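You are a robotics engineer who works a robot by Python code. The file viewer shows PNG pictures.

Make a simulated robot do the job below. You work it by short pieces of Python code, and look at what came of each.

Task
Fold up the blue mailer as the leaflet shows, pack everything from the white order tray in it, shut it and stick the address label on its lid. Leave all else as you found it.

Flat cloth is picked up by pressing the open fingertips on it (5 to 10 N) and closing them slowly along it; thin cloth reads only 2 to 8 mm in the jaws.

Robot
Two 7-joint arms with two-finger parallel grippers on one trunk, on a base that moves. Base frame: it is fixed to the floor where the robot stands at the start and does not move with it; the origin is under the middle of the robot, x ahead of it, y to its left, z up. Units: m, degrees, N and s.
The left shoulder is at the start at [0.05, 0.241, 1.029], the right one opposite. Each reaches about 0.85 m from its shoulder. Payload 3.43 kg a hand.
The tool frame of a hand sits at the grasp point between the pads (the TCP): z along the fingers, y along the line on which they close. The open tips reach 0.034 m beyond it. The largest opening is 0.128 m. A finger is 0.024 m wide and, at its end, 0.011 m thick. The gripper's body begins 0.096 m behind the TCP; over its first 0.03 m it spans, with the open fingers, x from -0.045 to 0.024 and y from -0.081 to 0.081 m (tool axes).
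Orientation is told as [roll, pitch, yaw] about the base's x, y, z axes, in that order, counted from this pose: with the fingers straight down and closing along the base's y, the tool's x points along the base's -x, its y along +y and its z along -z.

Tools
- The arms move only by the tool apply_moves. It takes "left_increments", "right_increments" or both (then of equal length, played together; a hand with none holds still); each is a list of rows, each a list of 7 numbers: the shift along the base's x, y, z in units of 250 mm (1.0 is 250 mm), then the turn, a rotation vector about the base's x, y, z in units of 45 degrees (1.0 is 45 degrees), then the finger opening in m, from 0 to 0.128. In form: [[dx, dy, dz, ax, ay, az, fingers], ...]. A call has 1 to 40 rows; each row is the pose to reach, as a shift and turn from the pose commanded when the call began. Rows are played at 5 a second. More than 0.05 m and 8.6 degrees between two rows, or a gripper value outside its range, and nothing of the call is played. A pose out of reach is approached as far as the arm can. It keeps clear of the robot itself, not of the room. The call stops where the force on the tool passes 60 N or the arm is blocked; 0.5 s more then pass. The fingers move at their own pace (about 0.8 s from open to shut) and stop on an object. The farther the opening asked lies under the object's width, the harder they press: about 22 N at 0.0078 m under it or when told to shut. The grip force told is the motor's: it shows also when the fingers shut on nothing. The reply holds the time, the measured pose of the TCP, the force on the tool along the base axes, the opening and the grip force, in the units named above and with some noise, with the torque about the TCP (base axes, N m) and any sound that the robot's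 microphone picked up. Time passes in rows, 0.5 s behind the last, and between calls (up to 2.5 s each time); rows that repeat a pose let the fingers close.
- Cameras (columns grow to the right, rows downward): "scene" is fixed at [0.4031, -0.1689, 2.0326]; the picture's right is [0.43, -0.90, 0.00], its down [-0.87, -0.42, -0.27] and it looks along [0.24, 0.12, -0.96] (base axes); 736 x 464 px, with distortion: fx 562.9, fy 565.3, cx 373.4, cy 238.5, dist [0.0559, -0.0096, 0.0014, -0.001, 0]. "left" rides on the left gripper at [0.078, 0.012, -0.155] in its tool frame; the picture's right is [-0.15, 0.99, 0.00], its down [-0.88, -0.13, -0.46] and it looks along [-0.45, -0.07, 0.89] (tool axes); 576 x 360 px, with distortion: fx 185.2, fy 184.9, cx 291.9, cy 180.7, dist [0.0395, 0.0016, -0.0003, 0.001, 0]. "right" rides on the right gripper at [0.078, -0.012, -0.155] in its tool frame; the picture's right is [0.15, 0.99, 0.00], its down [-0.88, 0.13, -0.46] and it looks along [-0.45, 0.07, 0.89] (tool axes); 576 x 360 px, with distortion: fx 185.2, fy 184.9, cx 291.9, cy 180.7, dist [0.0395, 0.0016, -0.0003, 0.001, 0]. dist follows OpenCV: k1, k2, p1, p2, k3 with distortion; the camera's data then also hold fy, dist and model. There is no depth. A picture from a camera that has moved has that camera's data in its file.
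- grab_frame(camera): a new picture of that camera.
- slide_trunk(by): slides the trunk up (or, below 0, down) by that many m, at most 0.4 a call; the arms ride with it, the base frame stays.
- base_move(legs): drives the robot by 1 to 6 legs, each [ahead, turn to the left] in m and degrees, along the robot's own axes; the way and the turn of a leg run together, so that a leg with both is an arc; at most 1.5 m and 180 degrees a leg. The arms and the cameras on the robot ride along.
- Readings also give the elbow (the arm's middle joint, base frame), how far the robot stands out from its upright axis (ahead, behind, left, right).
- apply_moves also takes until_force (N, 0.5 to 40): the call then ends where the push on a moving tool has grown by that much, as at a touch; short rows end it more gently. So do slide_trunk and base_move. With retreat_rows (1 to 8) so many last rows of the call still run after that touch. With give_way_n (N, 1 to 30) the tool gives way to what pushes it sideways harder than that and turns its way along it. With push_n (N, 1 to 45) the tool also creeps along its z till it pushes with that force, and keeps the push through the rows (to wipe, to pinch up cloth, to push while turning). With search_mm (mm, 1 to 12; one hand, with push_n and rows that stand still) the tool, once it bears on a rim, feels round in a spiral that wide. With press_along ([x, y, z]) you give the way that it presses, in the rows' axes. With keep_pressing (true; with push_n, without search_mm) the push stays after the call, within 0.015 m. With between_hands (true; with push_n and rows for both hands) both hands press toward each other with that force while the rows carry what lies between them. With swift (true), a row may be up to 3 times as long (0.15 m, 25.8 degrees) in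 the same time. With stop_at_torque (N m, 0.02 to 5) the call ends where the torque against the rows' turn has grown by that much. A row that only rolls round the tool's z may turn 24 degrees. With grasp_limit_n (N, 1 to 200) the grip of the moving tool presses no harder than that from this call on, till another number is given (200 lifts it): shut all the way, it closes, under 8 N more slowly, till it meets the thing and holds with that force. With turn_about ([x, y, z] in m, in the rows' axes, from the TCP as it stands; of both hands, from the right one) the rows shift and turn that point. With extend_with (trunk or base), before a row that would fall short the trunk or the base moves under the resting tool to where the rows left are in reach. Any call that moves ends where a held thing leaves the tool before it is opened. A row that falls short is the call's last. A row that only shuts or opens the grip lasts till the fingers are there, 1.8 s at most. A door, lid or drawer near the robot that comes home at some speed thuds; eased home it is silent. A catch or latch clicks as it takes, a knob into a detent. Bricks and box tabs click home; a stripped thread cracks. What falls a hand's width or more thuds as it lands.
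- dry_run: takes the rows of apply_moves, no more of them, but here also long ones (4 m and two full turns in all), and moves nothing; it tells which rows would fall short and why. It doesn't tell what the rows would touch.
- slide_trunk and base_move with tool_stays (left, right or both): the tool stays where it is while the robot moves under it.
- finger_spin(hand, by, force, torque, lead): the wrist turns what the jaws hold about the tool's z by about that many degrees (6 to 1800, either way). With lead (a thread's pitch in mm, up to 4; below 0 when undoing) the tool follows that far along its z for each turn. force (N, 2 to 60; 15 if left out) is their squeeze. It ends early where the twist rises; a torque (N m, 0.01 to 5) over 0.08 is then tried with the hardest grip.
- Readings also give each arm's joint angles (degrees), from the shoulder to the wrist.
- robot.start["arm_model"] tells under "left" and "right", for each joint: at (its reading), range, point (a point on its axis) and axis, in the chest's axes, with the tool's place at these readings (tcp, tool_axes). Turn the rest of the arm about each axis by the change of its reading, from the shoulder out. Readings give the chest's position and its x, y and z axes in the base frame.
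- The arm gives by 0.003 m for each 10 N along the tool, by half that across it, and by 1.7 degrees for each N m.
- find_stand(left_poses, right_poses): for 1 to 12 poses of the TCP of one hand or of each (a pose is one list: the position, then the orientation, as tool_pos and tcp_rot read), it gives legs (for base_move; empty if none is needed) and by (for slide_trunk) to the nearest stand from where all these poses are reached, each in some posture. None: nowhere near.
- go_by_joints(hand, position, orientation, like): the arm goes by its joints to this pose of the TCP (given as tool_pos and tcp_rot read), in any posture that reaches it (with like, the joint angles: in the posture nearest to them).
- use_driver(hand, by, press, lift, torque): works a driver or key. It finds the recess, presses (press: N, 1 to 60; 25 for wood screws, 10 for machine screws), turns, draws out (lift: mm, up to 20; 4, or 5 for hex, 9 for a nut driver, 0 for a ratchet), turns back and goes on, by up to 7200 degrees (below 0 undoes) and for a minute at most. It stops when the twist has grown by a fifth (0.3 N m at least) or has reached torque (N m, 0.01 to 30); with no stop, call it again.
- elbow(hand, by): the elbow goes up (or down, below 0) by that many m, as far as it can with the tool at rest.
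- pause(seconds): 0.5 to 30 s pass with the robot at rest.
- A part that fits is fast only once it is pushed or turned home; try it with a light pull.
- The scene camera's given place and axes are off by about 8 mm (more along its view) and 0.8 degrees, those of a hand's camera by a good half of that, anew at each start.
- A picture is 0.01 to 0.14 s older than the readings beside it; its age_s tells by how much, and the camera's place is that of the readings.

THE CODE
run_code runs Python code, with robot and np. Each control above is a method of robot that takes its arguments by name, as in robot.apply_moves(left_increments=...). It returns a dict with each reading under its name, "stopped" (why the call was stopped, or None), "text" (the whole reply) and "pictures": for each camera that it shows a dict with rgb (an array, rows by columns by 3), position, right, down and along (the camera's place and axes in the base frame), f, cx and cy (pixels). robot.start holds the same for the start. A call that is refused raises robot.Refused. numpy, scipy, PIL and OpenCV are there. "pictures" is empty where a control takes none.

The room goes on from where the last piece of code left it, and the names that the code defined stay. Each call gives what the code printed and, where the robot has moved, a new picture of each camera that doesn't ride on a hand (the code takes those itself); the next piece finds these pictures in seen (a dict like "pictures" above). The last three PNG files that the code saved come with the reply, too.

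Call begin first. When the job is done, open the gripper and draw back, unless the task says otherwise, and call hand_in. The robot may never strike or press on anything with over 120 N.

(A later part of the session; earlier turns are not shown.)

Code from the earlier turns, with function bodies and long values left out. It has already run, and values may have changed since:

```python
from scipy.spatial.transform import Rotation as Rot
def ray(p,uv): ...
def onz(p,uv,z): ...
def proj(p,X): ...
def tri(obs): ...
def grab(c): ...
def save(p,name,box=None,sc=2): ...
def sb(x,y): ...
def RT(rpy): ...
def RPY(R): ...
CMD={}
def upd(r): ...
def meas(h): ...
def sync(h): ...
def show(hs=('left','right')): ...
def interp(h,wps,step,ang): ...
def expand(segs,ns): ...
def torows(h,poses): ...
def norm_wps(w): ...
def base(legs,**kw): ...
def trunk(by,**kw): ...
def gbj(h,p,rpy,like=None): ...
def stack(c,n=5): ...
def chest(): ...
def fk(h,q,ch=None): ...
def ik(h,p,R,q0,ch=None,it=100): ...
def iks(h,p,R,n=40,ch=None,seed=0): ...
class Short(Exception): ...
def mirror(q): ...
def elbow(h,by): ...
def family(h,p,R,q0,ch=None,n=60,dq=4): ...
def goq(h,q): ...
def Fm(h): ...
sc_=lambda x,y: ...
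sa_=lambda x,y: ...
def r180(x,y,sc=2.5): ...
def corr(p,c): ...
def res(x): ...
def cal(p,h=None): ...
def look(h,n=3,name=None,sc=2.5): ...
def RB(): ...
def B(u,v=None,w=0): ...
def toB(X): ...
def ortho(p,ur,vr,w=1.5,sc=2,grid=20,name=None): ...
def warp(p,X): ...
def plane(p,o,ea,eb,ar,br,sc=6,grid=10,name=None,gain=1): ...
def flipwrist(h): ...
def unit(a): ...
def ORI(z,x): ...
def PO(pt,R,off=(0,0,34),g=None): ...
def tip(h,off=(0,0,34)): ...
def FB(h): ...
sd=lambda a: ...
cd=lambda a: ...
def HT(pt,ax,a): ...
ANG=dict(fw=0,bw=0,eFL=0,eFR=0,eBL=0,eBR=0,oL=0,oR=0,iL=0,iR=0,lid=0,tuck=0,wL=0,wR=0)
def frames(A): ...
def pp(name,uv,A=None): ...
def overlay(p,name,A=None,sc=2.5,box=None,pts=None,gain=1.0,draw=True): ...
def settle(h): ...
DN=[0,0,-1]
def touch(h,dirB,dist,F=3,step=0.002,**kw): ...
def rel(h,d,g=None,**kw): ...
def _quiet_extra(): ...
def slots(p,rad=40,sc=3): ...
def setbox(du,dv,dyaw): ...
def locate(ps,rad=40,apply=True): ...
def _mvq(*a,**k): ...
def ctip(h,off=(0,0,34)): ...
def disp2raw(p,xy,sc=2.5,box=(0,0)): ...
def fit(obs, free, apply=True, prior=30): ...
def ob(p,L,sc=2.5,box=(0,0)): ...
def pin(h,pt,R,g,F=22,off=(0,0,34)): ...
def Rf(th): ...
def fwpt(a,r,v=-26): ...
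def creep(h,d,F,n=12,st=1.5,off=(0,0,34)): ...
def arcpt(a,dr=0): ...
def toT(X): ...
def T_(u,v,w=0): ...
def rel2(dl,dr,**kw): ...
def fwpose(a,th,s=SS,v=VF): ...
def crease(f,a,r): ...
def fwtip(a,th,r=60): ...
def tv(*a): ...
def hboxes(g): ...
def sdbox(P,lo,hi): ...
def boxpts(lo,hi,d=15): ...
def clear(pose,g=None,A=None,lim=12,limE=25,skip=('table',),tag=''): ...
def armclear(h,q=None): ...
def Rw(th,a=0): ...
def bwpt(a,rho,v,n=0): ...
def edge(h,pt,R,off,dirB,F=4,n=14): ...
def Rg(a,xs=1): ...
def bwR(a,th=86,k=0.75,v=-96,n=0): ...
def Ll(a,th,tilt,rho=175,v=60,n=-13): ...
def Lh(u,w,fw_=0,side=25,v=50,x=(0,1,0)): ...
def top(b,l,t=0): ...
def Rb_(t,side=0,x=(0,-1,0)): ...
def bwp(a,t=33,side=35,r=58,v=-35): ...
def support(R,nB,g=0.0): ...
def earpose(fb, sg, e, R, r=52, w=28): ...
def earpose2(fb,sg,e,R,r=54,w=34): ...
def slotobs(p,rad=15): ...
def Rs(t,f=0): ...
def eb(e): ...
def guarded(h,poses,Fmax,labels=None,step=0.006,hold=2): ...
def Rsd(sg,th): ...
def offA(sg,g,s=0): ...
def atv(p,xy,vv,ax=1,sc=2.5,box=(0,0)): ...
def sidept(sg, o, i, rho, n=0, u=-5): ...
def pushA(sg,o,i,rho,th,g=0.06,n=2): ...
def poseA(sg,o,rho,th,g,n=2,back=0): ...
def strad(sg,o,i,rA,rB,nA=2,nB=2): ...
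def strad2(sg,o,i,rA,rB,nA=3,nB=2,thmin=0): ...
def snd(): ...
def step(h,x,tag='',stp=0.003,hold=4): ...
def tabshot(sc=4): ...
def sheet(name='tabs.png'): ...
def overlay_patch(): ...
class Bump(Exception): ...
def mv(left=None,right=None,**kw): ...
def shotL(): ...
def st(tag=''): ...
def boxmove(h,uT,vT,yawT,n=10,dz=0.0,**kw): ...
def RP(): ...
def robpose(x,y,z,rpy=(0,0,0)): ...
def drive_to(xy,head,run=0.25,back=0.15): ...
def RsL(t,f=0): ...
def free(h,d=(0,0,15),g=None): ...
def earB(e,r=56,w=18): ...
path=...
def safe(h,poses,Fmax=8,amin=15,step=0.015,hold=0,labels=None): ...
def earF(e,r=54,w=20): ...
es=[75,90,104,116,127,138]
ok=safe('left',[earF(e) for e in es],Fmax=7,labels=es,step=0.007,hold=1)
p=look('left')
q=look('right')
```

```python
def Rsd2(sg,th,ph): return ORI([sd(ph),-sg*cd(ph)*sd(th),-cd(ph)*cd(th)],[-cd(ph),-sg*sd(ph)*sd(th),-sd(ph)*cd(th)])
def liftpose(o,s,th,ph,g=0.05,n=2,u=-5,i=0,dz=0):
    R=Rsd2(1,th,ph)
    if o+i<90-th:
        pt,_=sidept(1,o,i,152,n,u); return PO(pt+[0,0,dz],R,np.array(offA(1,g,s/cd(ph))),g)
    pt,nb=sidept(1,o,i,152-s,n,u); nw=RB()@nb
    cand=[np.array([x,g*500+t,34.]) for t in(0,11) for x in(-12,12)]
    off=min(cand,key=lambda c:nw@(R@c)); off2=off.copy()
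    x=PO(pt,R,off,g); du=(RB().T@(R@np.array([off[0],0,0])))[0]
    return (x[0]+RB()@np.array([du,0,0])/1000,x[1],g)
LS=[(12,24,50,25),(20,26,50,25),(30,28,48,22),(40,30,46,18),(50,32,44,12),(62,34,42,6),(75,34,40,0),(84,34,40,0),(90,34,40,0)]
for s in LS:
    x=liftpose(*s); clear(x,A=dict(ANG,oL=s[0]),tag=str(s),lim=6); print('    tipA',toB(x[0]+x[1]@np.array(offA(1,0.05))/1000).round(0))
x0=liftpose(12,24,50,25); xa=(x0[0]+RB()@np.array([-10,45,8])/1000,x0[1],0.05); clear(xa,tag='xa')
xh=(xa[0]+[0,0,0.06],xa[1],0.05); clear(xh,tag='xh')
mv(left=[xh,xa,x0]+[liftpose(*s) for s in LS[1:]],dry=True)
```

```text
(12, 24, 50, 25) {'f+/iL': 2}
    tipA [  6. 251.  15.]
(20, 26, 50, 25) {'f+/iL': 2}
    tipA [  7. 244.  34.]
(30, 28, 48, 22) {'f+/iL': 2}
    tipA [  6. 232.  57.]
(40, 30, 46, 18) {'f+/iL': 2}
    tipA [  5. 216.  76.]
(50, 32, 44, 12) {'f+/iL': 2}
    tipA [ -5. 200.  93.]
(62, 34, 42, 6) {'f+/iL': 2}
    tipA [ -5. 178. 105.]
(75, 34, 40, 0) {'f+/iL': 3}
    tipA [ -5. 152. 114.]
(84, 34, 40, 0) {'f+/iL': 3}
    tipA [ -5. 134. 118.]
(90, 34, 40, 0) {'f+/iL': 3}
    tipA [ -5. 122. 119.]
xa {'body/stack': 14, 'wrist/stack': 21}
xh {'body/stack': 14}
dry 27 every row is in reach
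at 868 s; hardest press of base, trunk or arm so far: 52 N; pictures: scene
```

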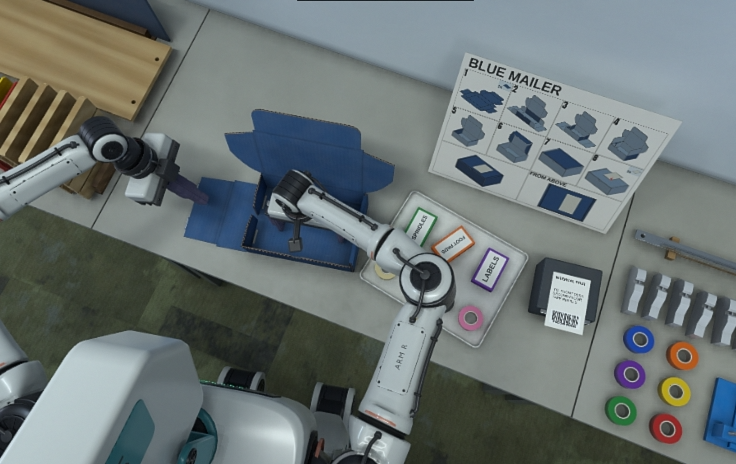

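```python
LS[0]=(12,24,50,30); LS[1]=(20,26,50,28)
x0=liftpose(*LS[0]); xa=(x0[0]+RB()@np.array([-14,34,4])/1000,x0[1],0.05); clear(xa,tag='xa',limE=35)
xh=(xa[0]+[0,0,0.05],xa[1],0.05); clear(xh,tag='xh',limE=35)
xm=PO([-20,235,100],Rsd(1,15),g=0.05); clear(xm,tag='xm',limE=35)
mv(left=[xm],hold=0,quiet=True); print(armclear('left'))
xm2=(xh[0]+RB()@np.array([-25,-20,20])/1000,Rsd2(1,38,22),0.05); clear(xm2,tag='xm2',limE=35)
ok=safe('left',[xm2,xh,xa],step=0.015,amin=20)
show(['left'])
free('right',(0,0,20))
Rv=Rsd(-1,0)
mv(right=[PO([-8,-12,100],Rv,g=0.128),PO([-5,-117.5,100],Rv,g=0.032)],hold=2,quiet=True)
q=look('right'); locate([q],rad=12); overlay(q,'r.png',gain=1.2)
```

```text
xa {}
xh {}
xm {}
{}
xm2 {}
0 [-36.9 251.6 101.9] [-1.   0.1 -0.5] {} 
1 [ -6.9 267.7  89.3] [-0.  -0.1 -0.2] {} 
2 [ -3.7 269.2  39.3] [-0.4  0.8 -0.8] {'stack': 54} 
L p [0.5791 0.416  0.8581] rpy [-54.2, -18.9, 38.7] F [-0.6, 0.7, -0.8] T [0.01, 0.01, 0.0] w 0.0501 gf 0.0 J [80, 77, -108, 105, 144, -22, -9]
!! off right 0.0158 0.3
view 163 right
[([-42.0, 114.5], [0.2, -0.5]), ([42.0, 114.5], [0.7, -0.5])]
box [0.6741 0.1388 0.8   ] 14.74 moved 0.4 -0.5 -0.03
at 880 s; hardest press of base, trunk or arm so far: 52 N; pictures: scene, r.png
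```

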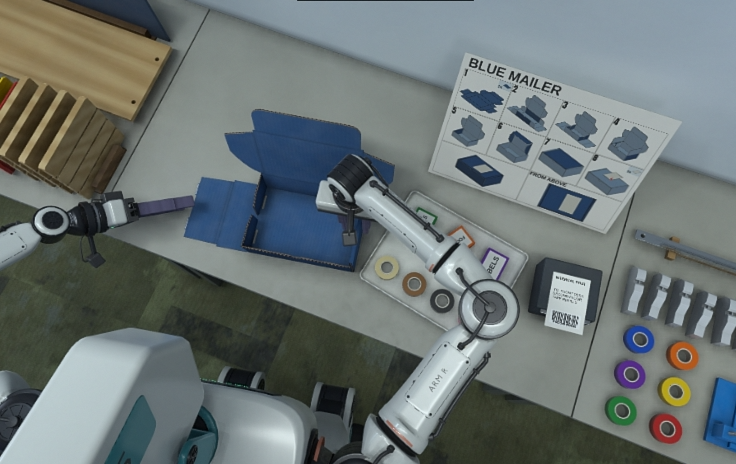

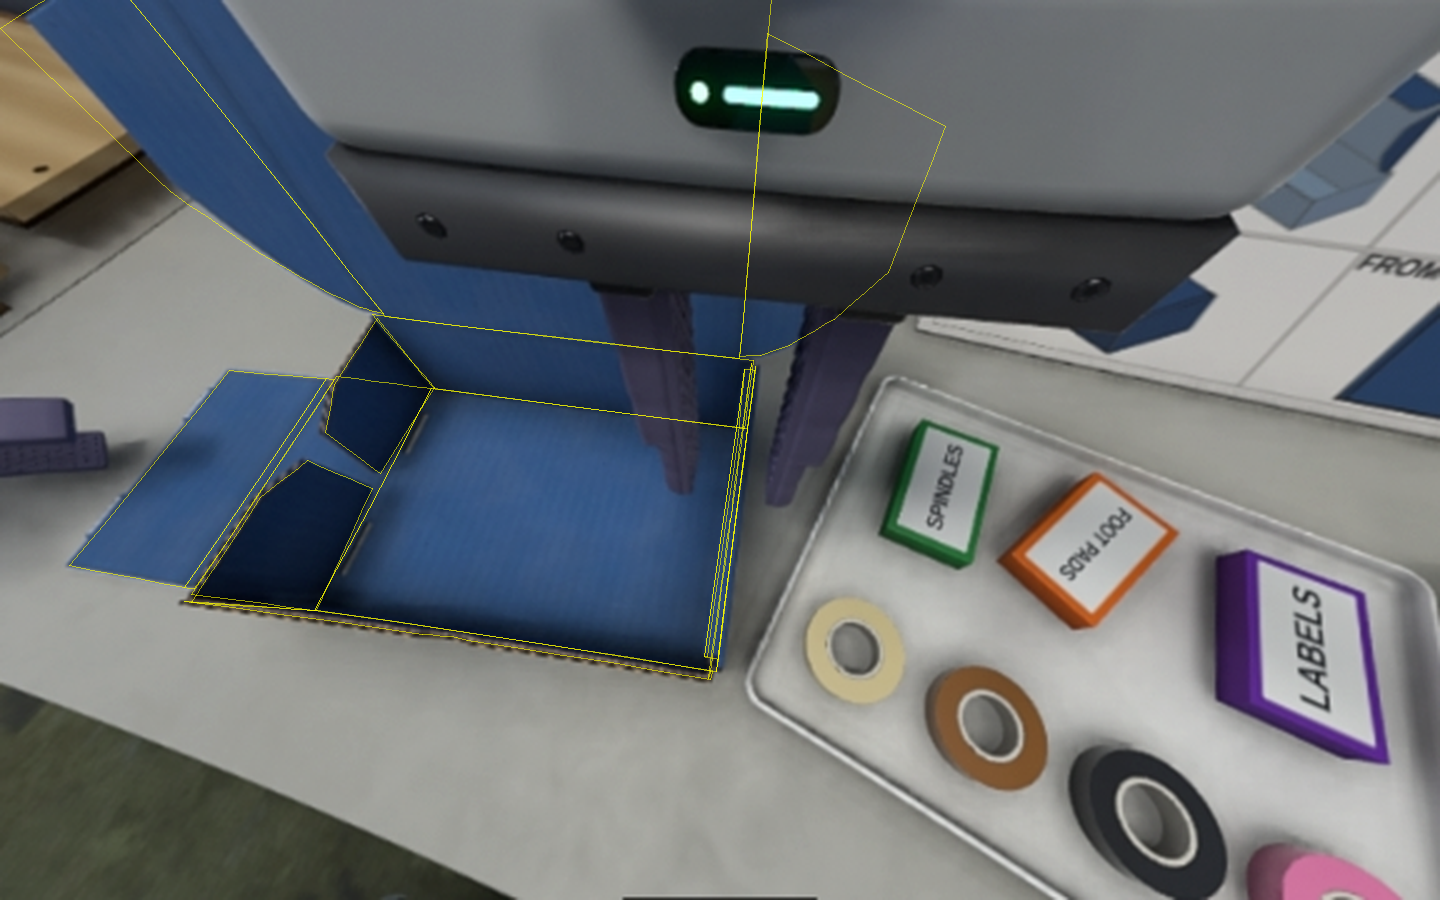

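```python
Rv=Rsd(-1,0)
step('right',PO([-5,-118,20],Rv,g=0.032),stp=0.015,hold=1)
step('right',PO([-5,-118,20],Rv,g=0.0),hold=5)
G0=(CMD['right'][0].copy(),CMD['right'][1].copy())
def tilted(a,dz=0.0):
    piv=B(0,-122,0); Rr=Rot.from_rotvec(RB()[:,0]*np.radians(a)).as_matrix()
    return (piv+Rr@(G0[0]-piv)+[0,0,dz],Rr@G0[1],None)
for a in (2,4,6.5): step('right',tilted(a,0.0007),a,hold=2)
p=look('left'); overlay(p,'l.png',gain=1.2,draw=False); q=look('right'); overlay(q,'r.png',gain=1.2,draw=False)
```

```text
[  -3.5 -119.4   20. ] [0.  0.5 0.4] [0.02, 0.02, 0.0] 0.0317 0.1 []
 [  -3.6 -119.5   19.9] [-0.1 -0.1 -0.2] [-0.05, -0.01, 0.01] 0.0089 22.0 []
2 [  -2.9 -119.3   21.1] [ 0.2 -0.4  0.2] [-0.1, -0.02, 0.01] 0.0089 21.5 []
4 [  -2.5 -118.1   21.4] [-0.   0.2 -0. ] [-0.16, -0.02, 0.0] 0.0089 22.1 []
6.5 [  -3.6 -119.    21.2] [-0.1  0.2  0.3] [-0.15, -0.02, 0.02] 0.0089 22.0 []
view 164 left
view 165 right
at 886 s; hardest press of base, trunk or arm so far: 52 N; pictures: scene, l.png, r.png
```

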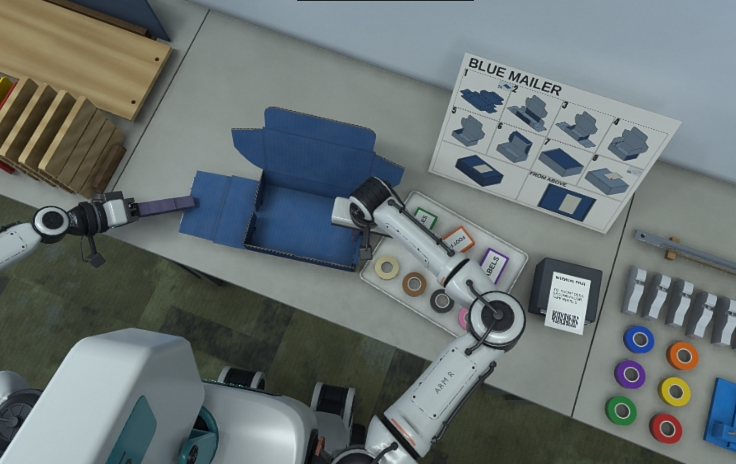

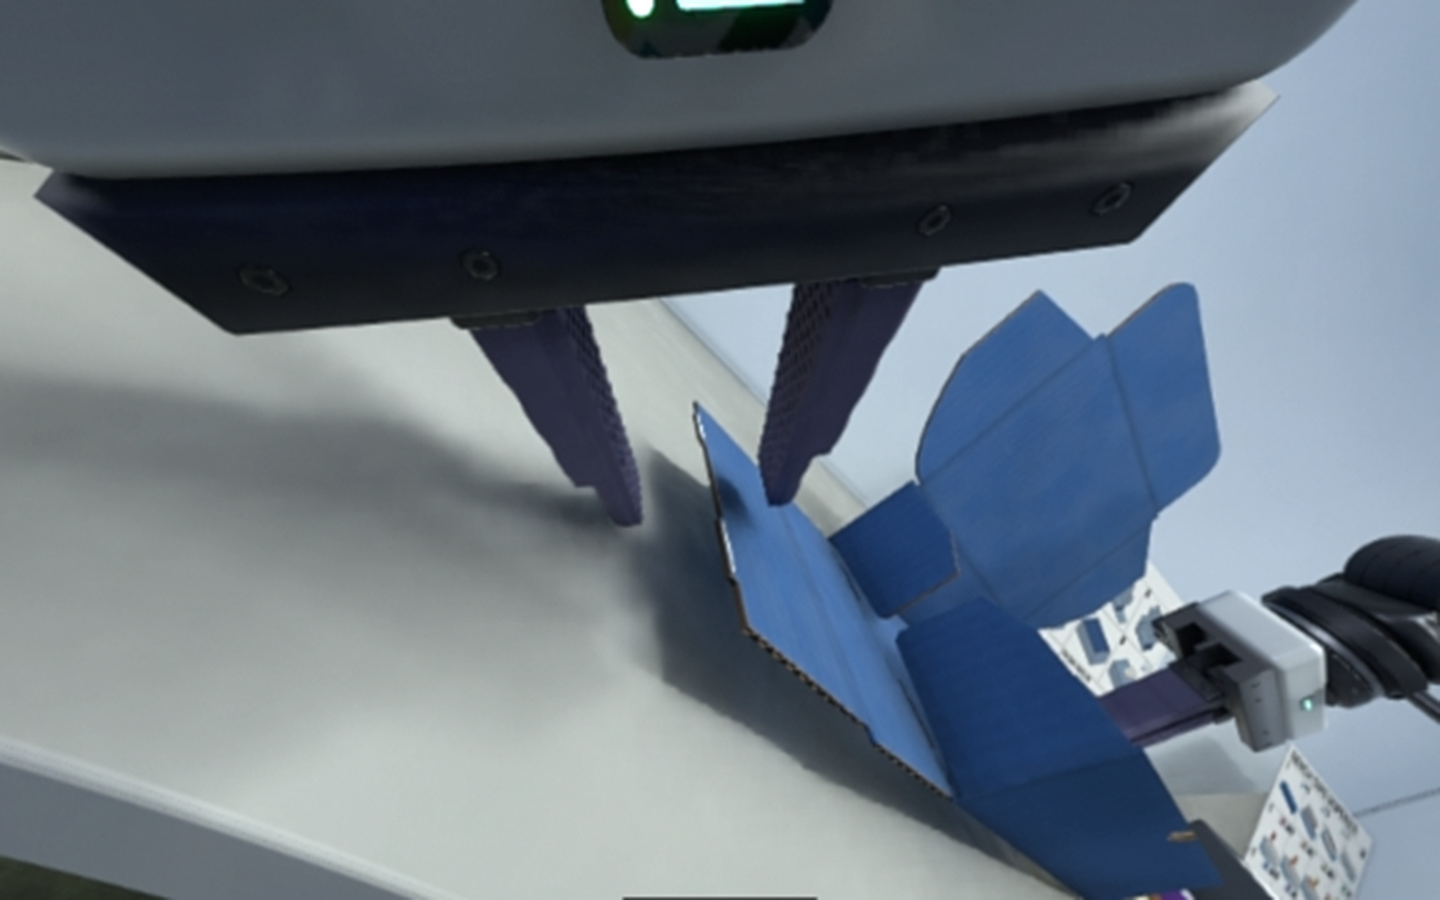

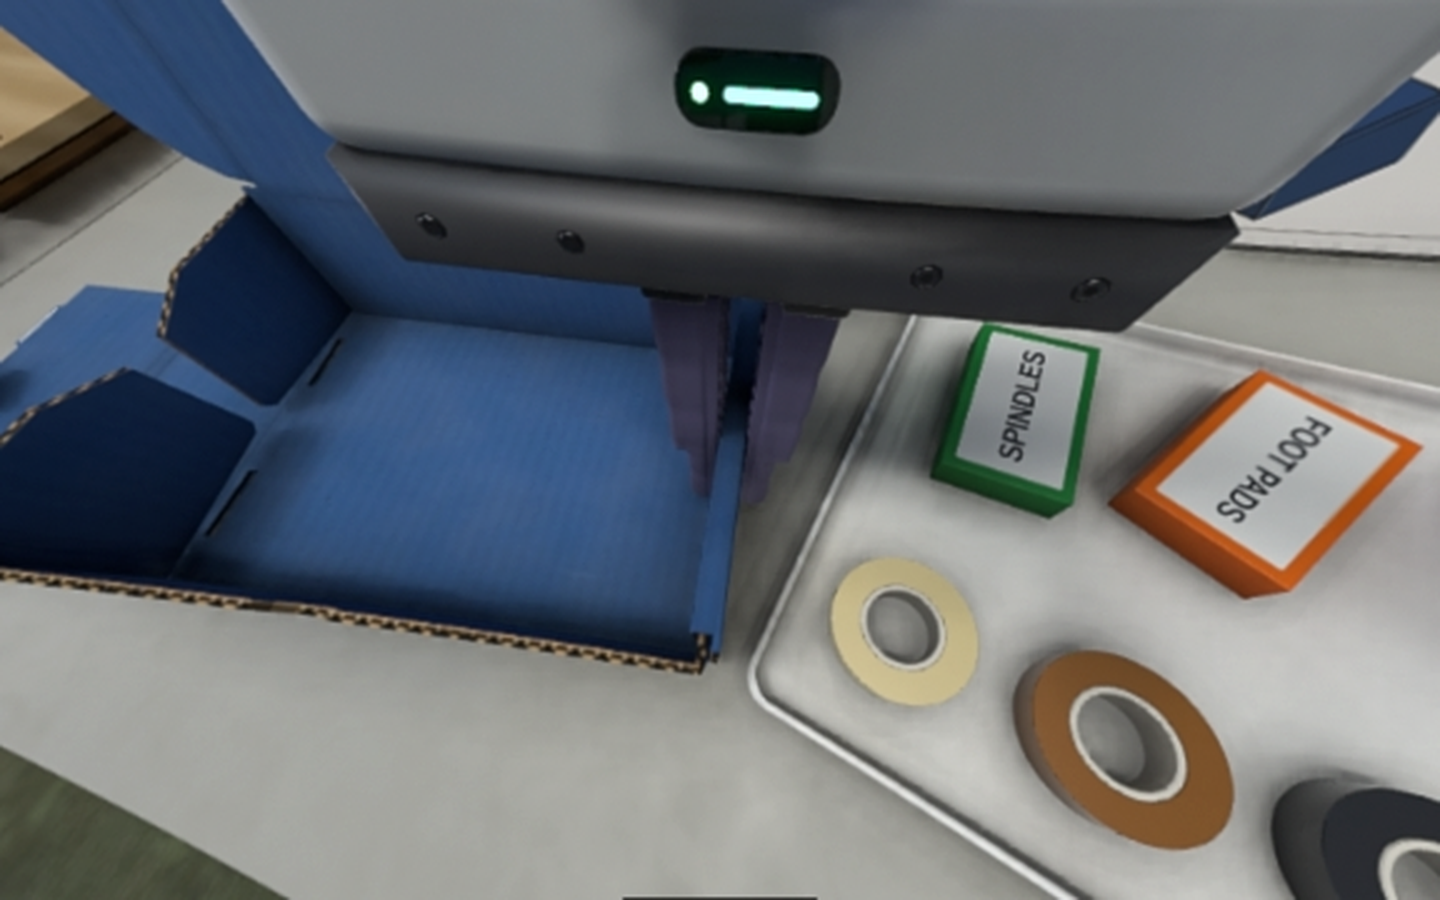

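```python
x0b=(x0[0]+RB()@np.array([0,-3,1])/1000,x0[1],0.05)
safe('left',[x0b],step=0.008,hold=1)
for a in (5.5,4.8,4.2): step('right',tilted(a,0.0003),a,hold=2); print('   L',FB('left').round(1))
p=look('left'); overlay(p,'l0.png',gain=1.2,draw=False,box=(180,120,440,330),sc=4)
rel('right',[0,0,0],g=0.03,hold=4,quiet=True)
p=look('left'); overlay(p,'l.png',gain=1.2,draw=False,box=(180,120,440,330),sc=4)
```

```text
0 [  6.5 231.3  37.7] [0.1 0.1 0.4] {} 
5.5 [  -3.5 -119.4   20.9] [ 0.1 -0.5  0.7] [-0.13, 0.04, 0.01] 0.0089 22.6 []
   L [ 0.  -0.1  0. ]
4.8 [  -3.4 -119.3   20.8] [-0.1 -0.3  0.3] [-0.05, 0.06, 0.02] 0.0089 22.0 []
   L [0.2 0.2 0.1]
4.2 [  -3.4 -119.5   20.6] [-0.6 -0.7  2.2] [-0.09, 0.03, 0.0] 0.0089 21.9 []
   L [ 0.1  0.4 -0.3]
view 166 left
view 167 left
at 892 s; hardest press of base, trunk or arm so far: 52 N; pictures: scene, l0.png, l.png
```

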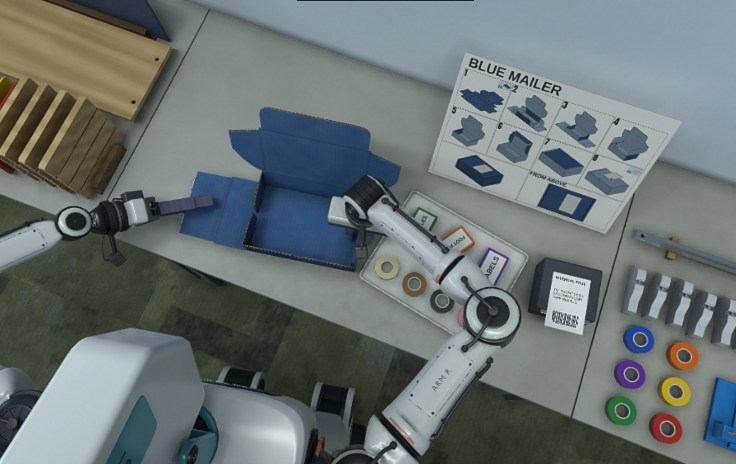

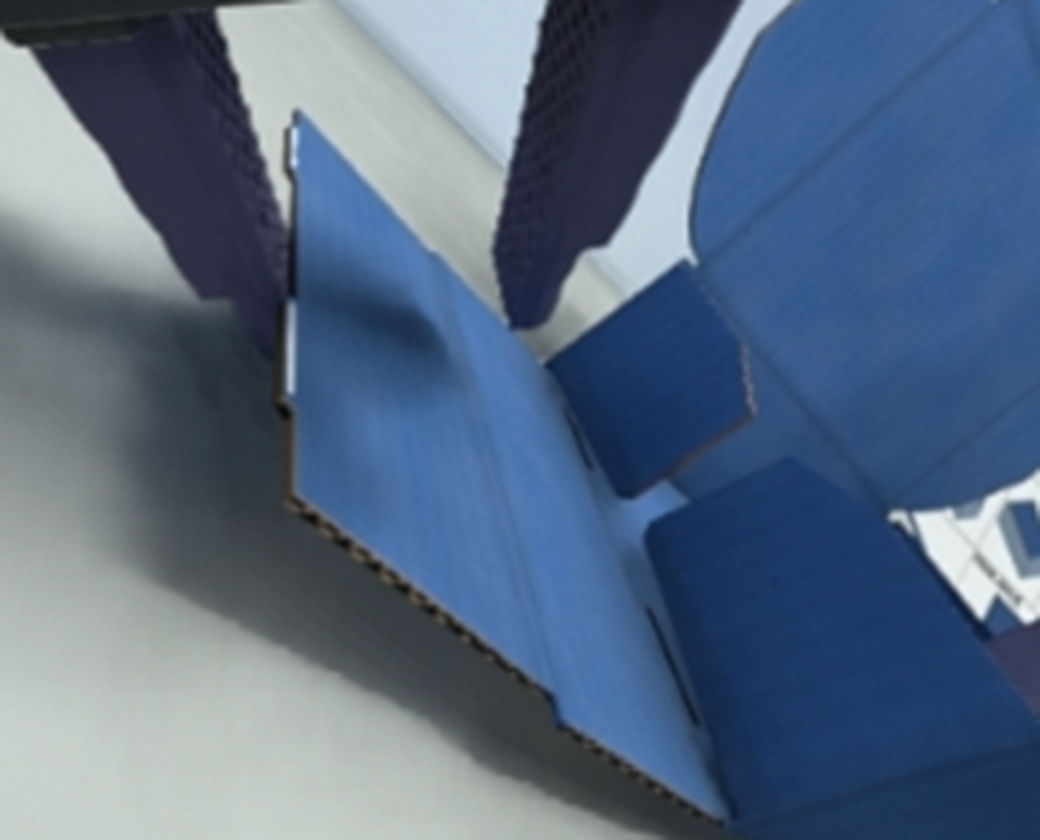

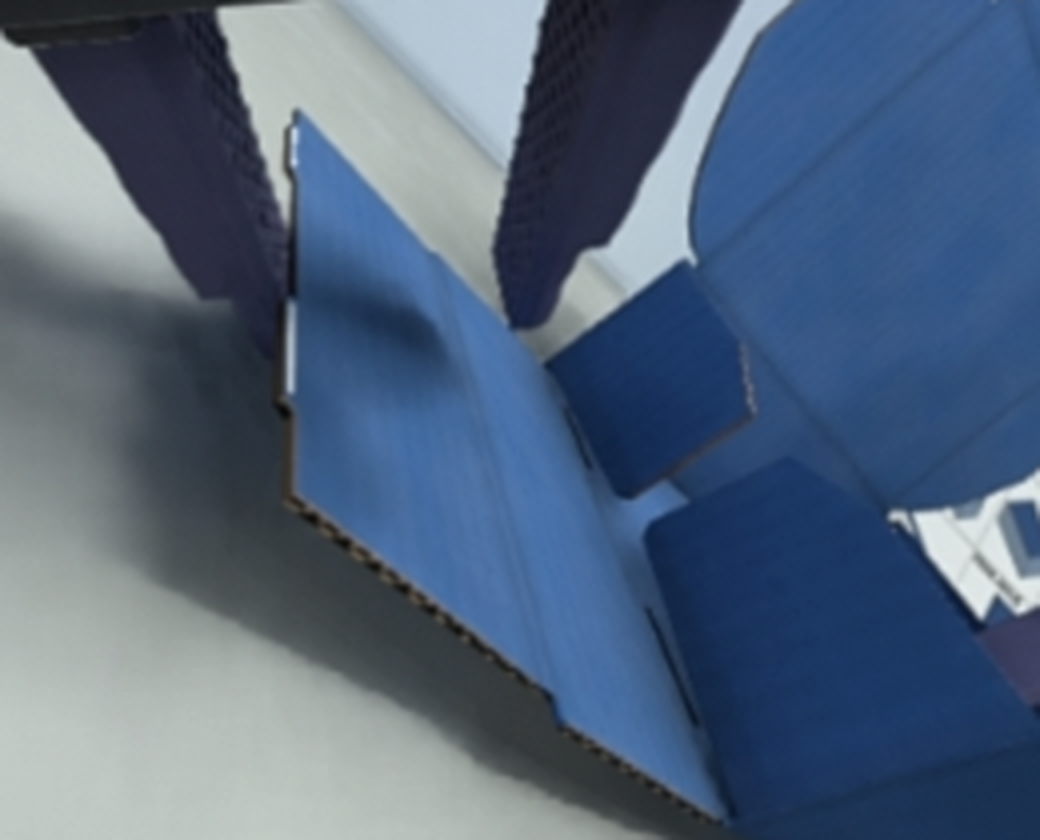

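```python
p_,R_=CMD['right'][0],CMD['right'][1]
mv(right=[(p_-R_[:,2]*0.085,None,None)],step=0.02,quiet=True)
RN=ORI(DN,[-1,0,0])
mv(right=[PO([-5,-45,105],RN,g=0.08),PO([-5,-45,22],RN,g=0.08)],step=0.02,hold=1,quiet=True)
for w in (14,10,7,4.5):
    step('right',PO([-5,-45,w],RN,g=0.08),w,stp=0.002,hold=2); print('   L',FB('left').round(1))
rel('right',[0,0,0],hold=10,push_n=30,keep_pressing=True,press_along=[0,0,-1],quiet=True); print('pin',tip('right'),FB('right'),FB('left'))
ANG.update(oL=11)
q=look('right'); locate([q],rad=12); overlay(q,'r.png',gain=1.2)
p=look('left'); overlay(p,'l.png',gain=1.2,box=(180,120,440,330),sc=4)
```

```text
!! off right 0.0043 0.5
14 [ -4.7 -44.7  12.5] [0.  0.3 0.2] [0.0, -0.01, 0.01] 0.0801 0.0 []
   L [ 0.1  0.4 -0.3]
10 [ -4.1 -43.2   9.1] [-0.2  0.3  0.2] [0.0, -0.02, -0.02] 0.0801 0.1 []
   L [-0.1 -0.1 -0.4]
7 [ -2.4 -43.7   6. ] [-0.1  0.5  1. ] [0.02, 0.01, -0.03] 0.0801 0.1 []
   L [ 0.3 -0.1 -0.4]
4.5 [ -2.6 -43.6   5.3] [-0.1  0.2  0.8] [0.06, -0.02, -0.02] 0.0801 0.1 []
   L [ 0.1 -0.1 -0.3]
pin [ -2.9882 -43.2402   2.7001] [-4.7329 -4.3902 25.49  ] [ 0.2295  0.1257 -0.5   ]
view 168 right
[([-42.0, 114.5], [0.0, -2.7]), ([42.0, 114.5], [0.7, -2.4])]
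box [0.6755 0.1365 0.8   ] 14.91 moved 0.7 -2.6 0.17
view 169 left
at 902 s; hardest press of base, trunk or arm so far: 52 N; pictures: scene, r.png, l.png
```

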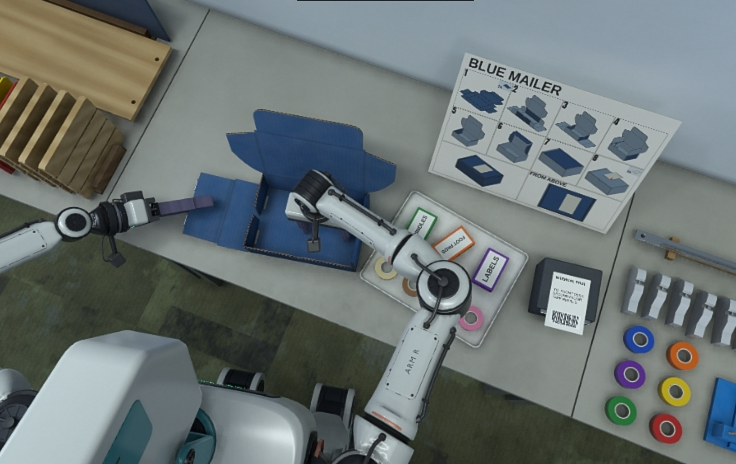

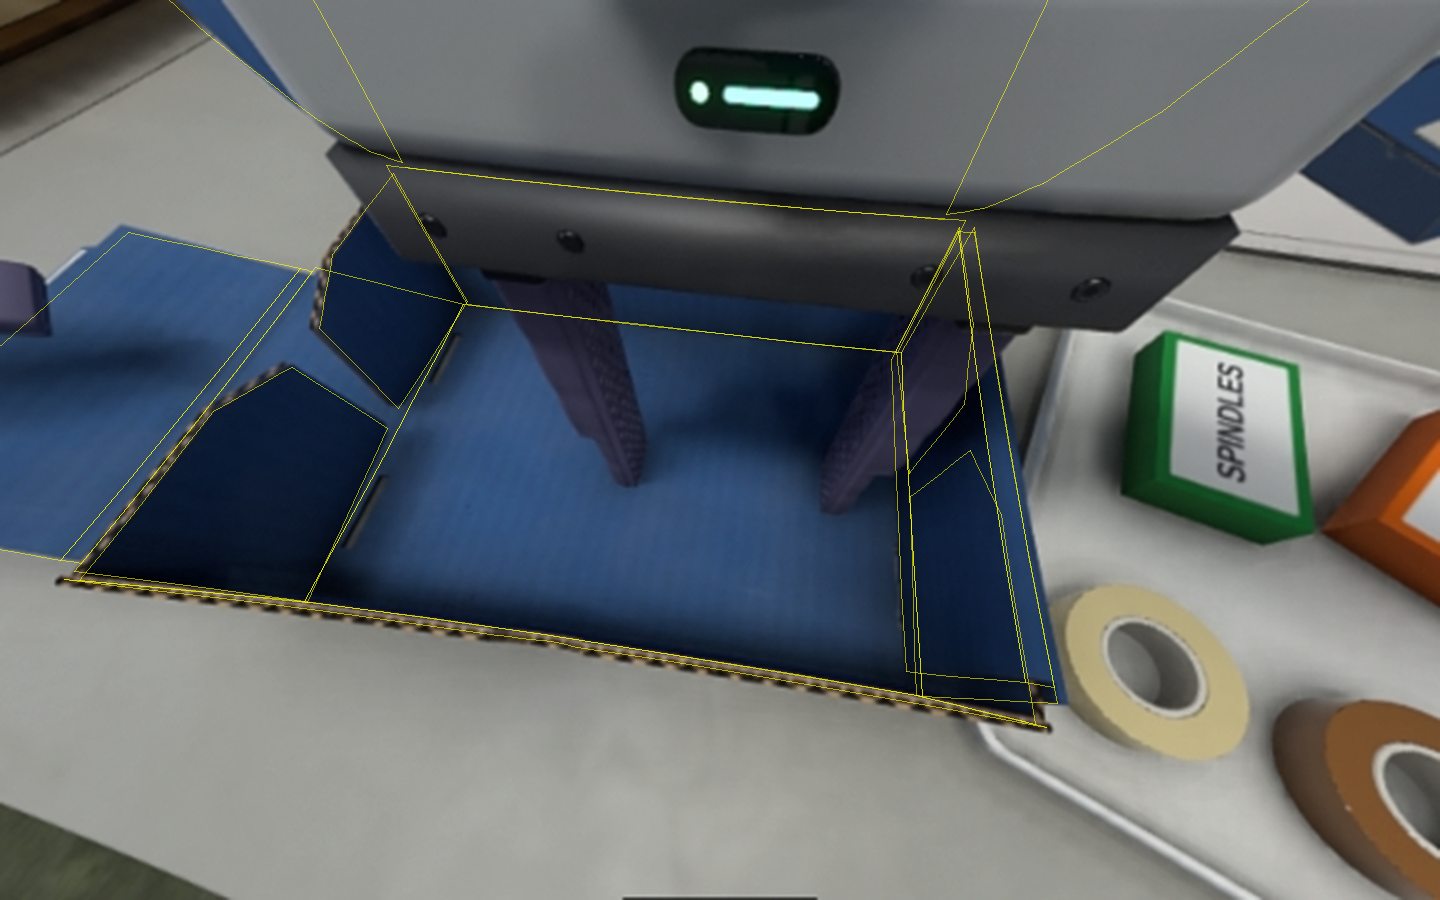

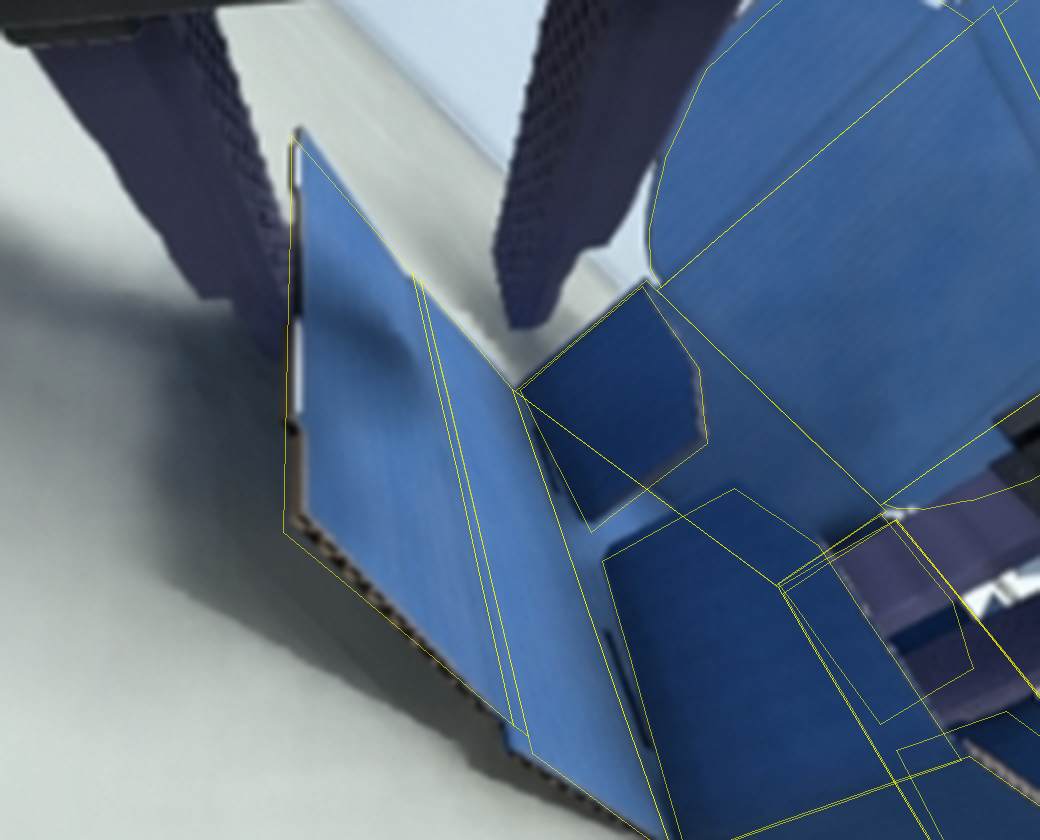

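```python
ok=safe('left',[liftpose(*s) for s in LS[1:]],Fmax=12,labels=[s[0] for s in LS[1:]],step=0.008,hold=1)
ANG.update(oL=88,iL=8)
q=look('right'); overlay(q,'r.png',gain=1.2)
p=look('left'); overlay(p,'l.png',gain=1.2)
SEQ=[(90,15,120,40,0.05),(90,30,124,40,0.05),(90,45,127,40,0.04),(90,60,128,40,0.025),(90,75,128,40,0.012),(90,90,128,38,0.012),(90,104,128,34,0.012),(90,116,128,28,0.012),(90,128,128,22,0.012)]
for s in SEQ: clear(pushA(1,*s[:4],g=s[4]),A=dict(ANG,oL=s[0],iL=s[1]),tag=str(s),lim=9)
```

```text
20 [  6.9 227.1  53.5] [ 0.1 -0.  -1.1] {} 
30 [  4.5 215.4  76.4] [-0.3 -0.  -1.1] {} 
40 [  4.4 200.3  94.3] [-0.1  0.4  0. ] {} 
50 [ -7.1 182.4 111.4] [ 0.8 -0.6 -0.9] {} 
62 [ -8.6 158.8 124.3] [ 0.2  1.  -1.2] {} 
75 [ -7.3 134.  131.2] [ 1.4 -0.4 -0.9] {} 
84 [ -7.5 115.1 134. ] [-0.2  1.   0.2] {} 
90 [ -5.8 104.1 136.2] [-0.5  0.1  0.3] {} 
view 170 right
view 171 left
(90, 15, 120, 40, 0.05) {'f+/iL': 2}
(90, 30, 124, 40, 0.05) {'f+/iL': 2}
(90, 45, 127, 40, 0.04) {'f+/iL': 2}
(90, 60, 128, 40, 0.025) {'f+/iL': 2}
(90, 75, 128, 40, 0.012) {'f+/iL': 3}
(90, 90, 128, 38, 0.012) {'f+/iL': 3}
(90, 104, 128, 34, 0.012) {'f+/iL': 3}
(90, 116, 128, 28, 0.012) {'f+/iL': 3}
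(90, 128, 128, 22, 0.012) {'f+/iL': 3}
at 912 s; hardest press of base, trunk or arm so far: 52 N; pictures: scene, r.png, l.png
```

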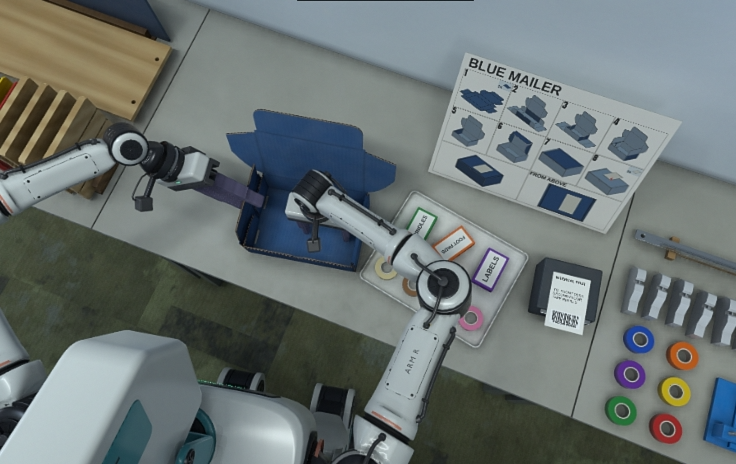

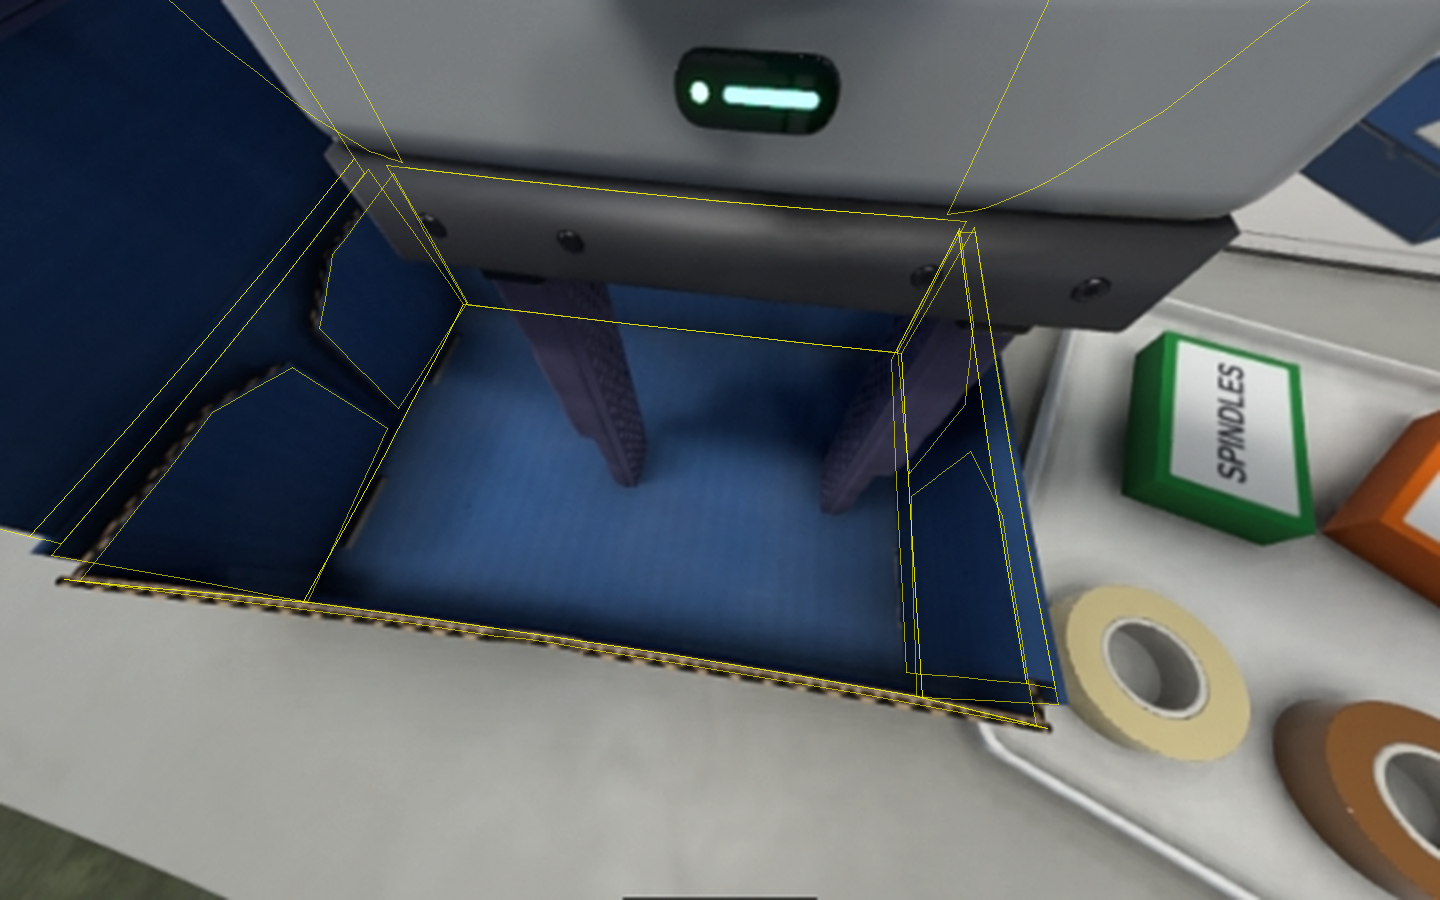

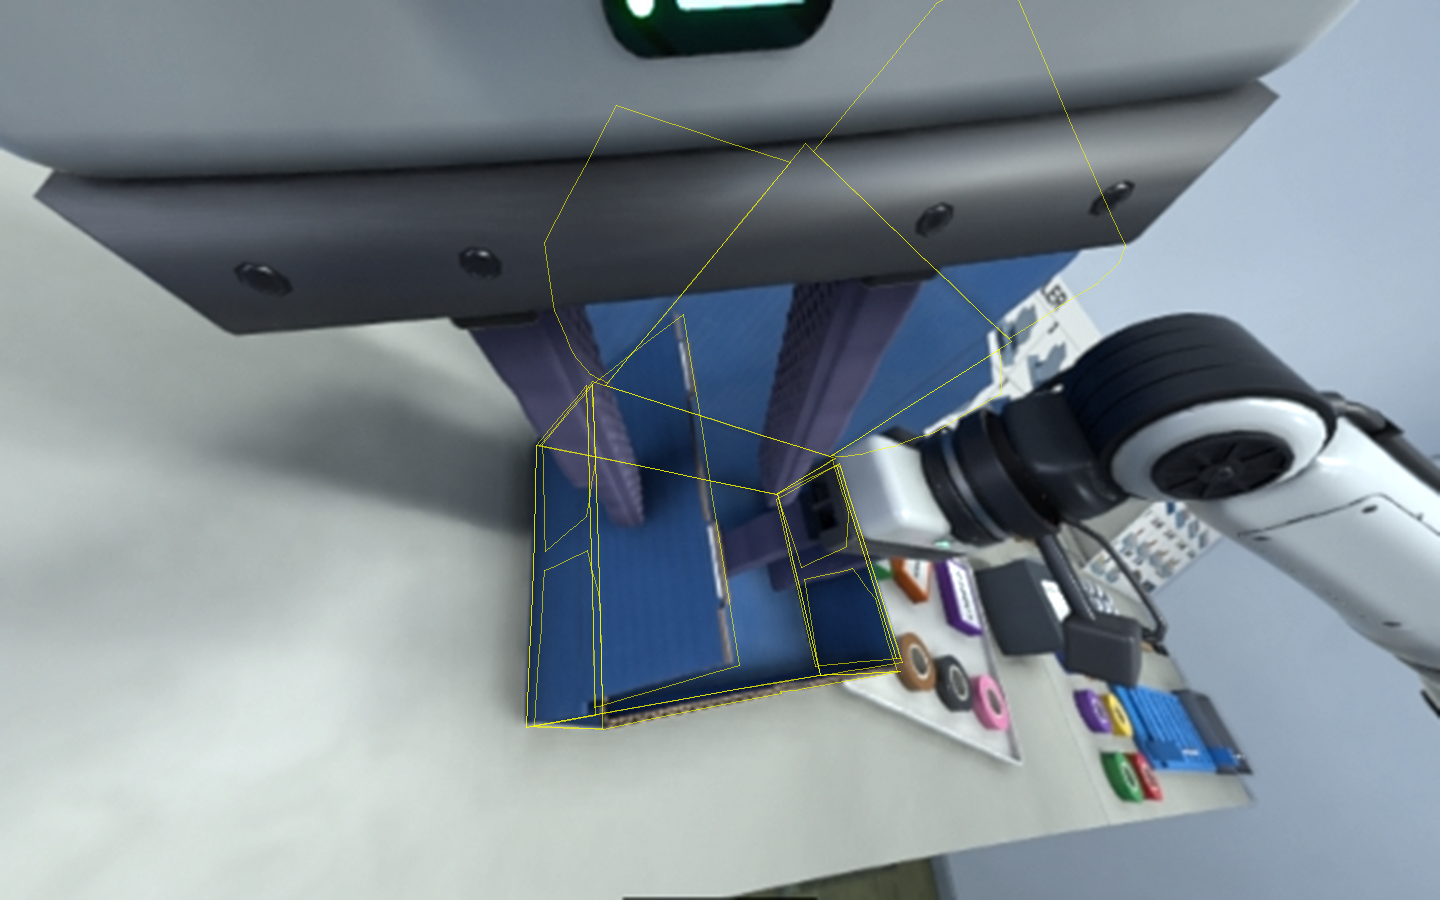

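```python
ok=safe('left',[pushA(1,*s[:4],g=s[4]) for s in SEQ],Fmax=13,labels=[s[1] for s in SEQ],step=0.007,hold=2)
ANG.update(oL=89,iL=126)
q=look('right'); overlay(q,'r.png',gain=1.2,draw=False)
p=look('left'); overlay(p,'l.png',gain=1.2)
```

```text
15 [ -6.7  90.7 135.8] [-0.3  1.   0.3] {} 
30 [ -5.3  79.3 136.6] [-0.6  2.5 -0.3] {} 
45 [ -4.6  70.4 127. ] [-1.1  2.8  2. ] {} 
60 [ -4.6  58.6 121.7] [0.7 3.  0.3] {} 
75 [ -5.5  55.6 106.9] [ 1.2 -1.5  2.8] {} 
90 [-5.4 54.7 91.8] [ 1.3 -0.8  2.1] {} 
104 [-7.3 53.7 78.9] [ 0.7 -0.4  1.9] {} 
116 [-6.2 55.7 68.2] [-1.9 -1.2  1.9] {} 
128 [-5.9 57.2 56.9] [-1.1 -2.6  1.7] {} 
view 172 right
view 173 left
at 920 s; hardest press of base, trunk or arm so far: 52 N; pictures: scene, r.png, l.png
```

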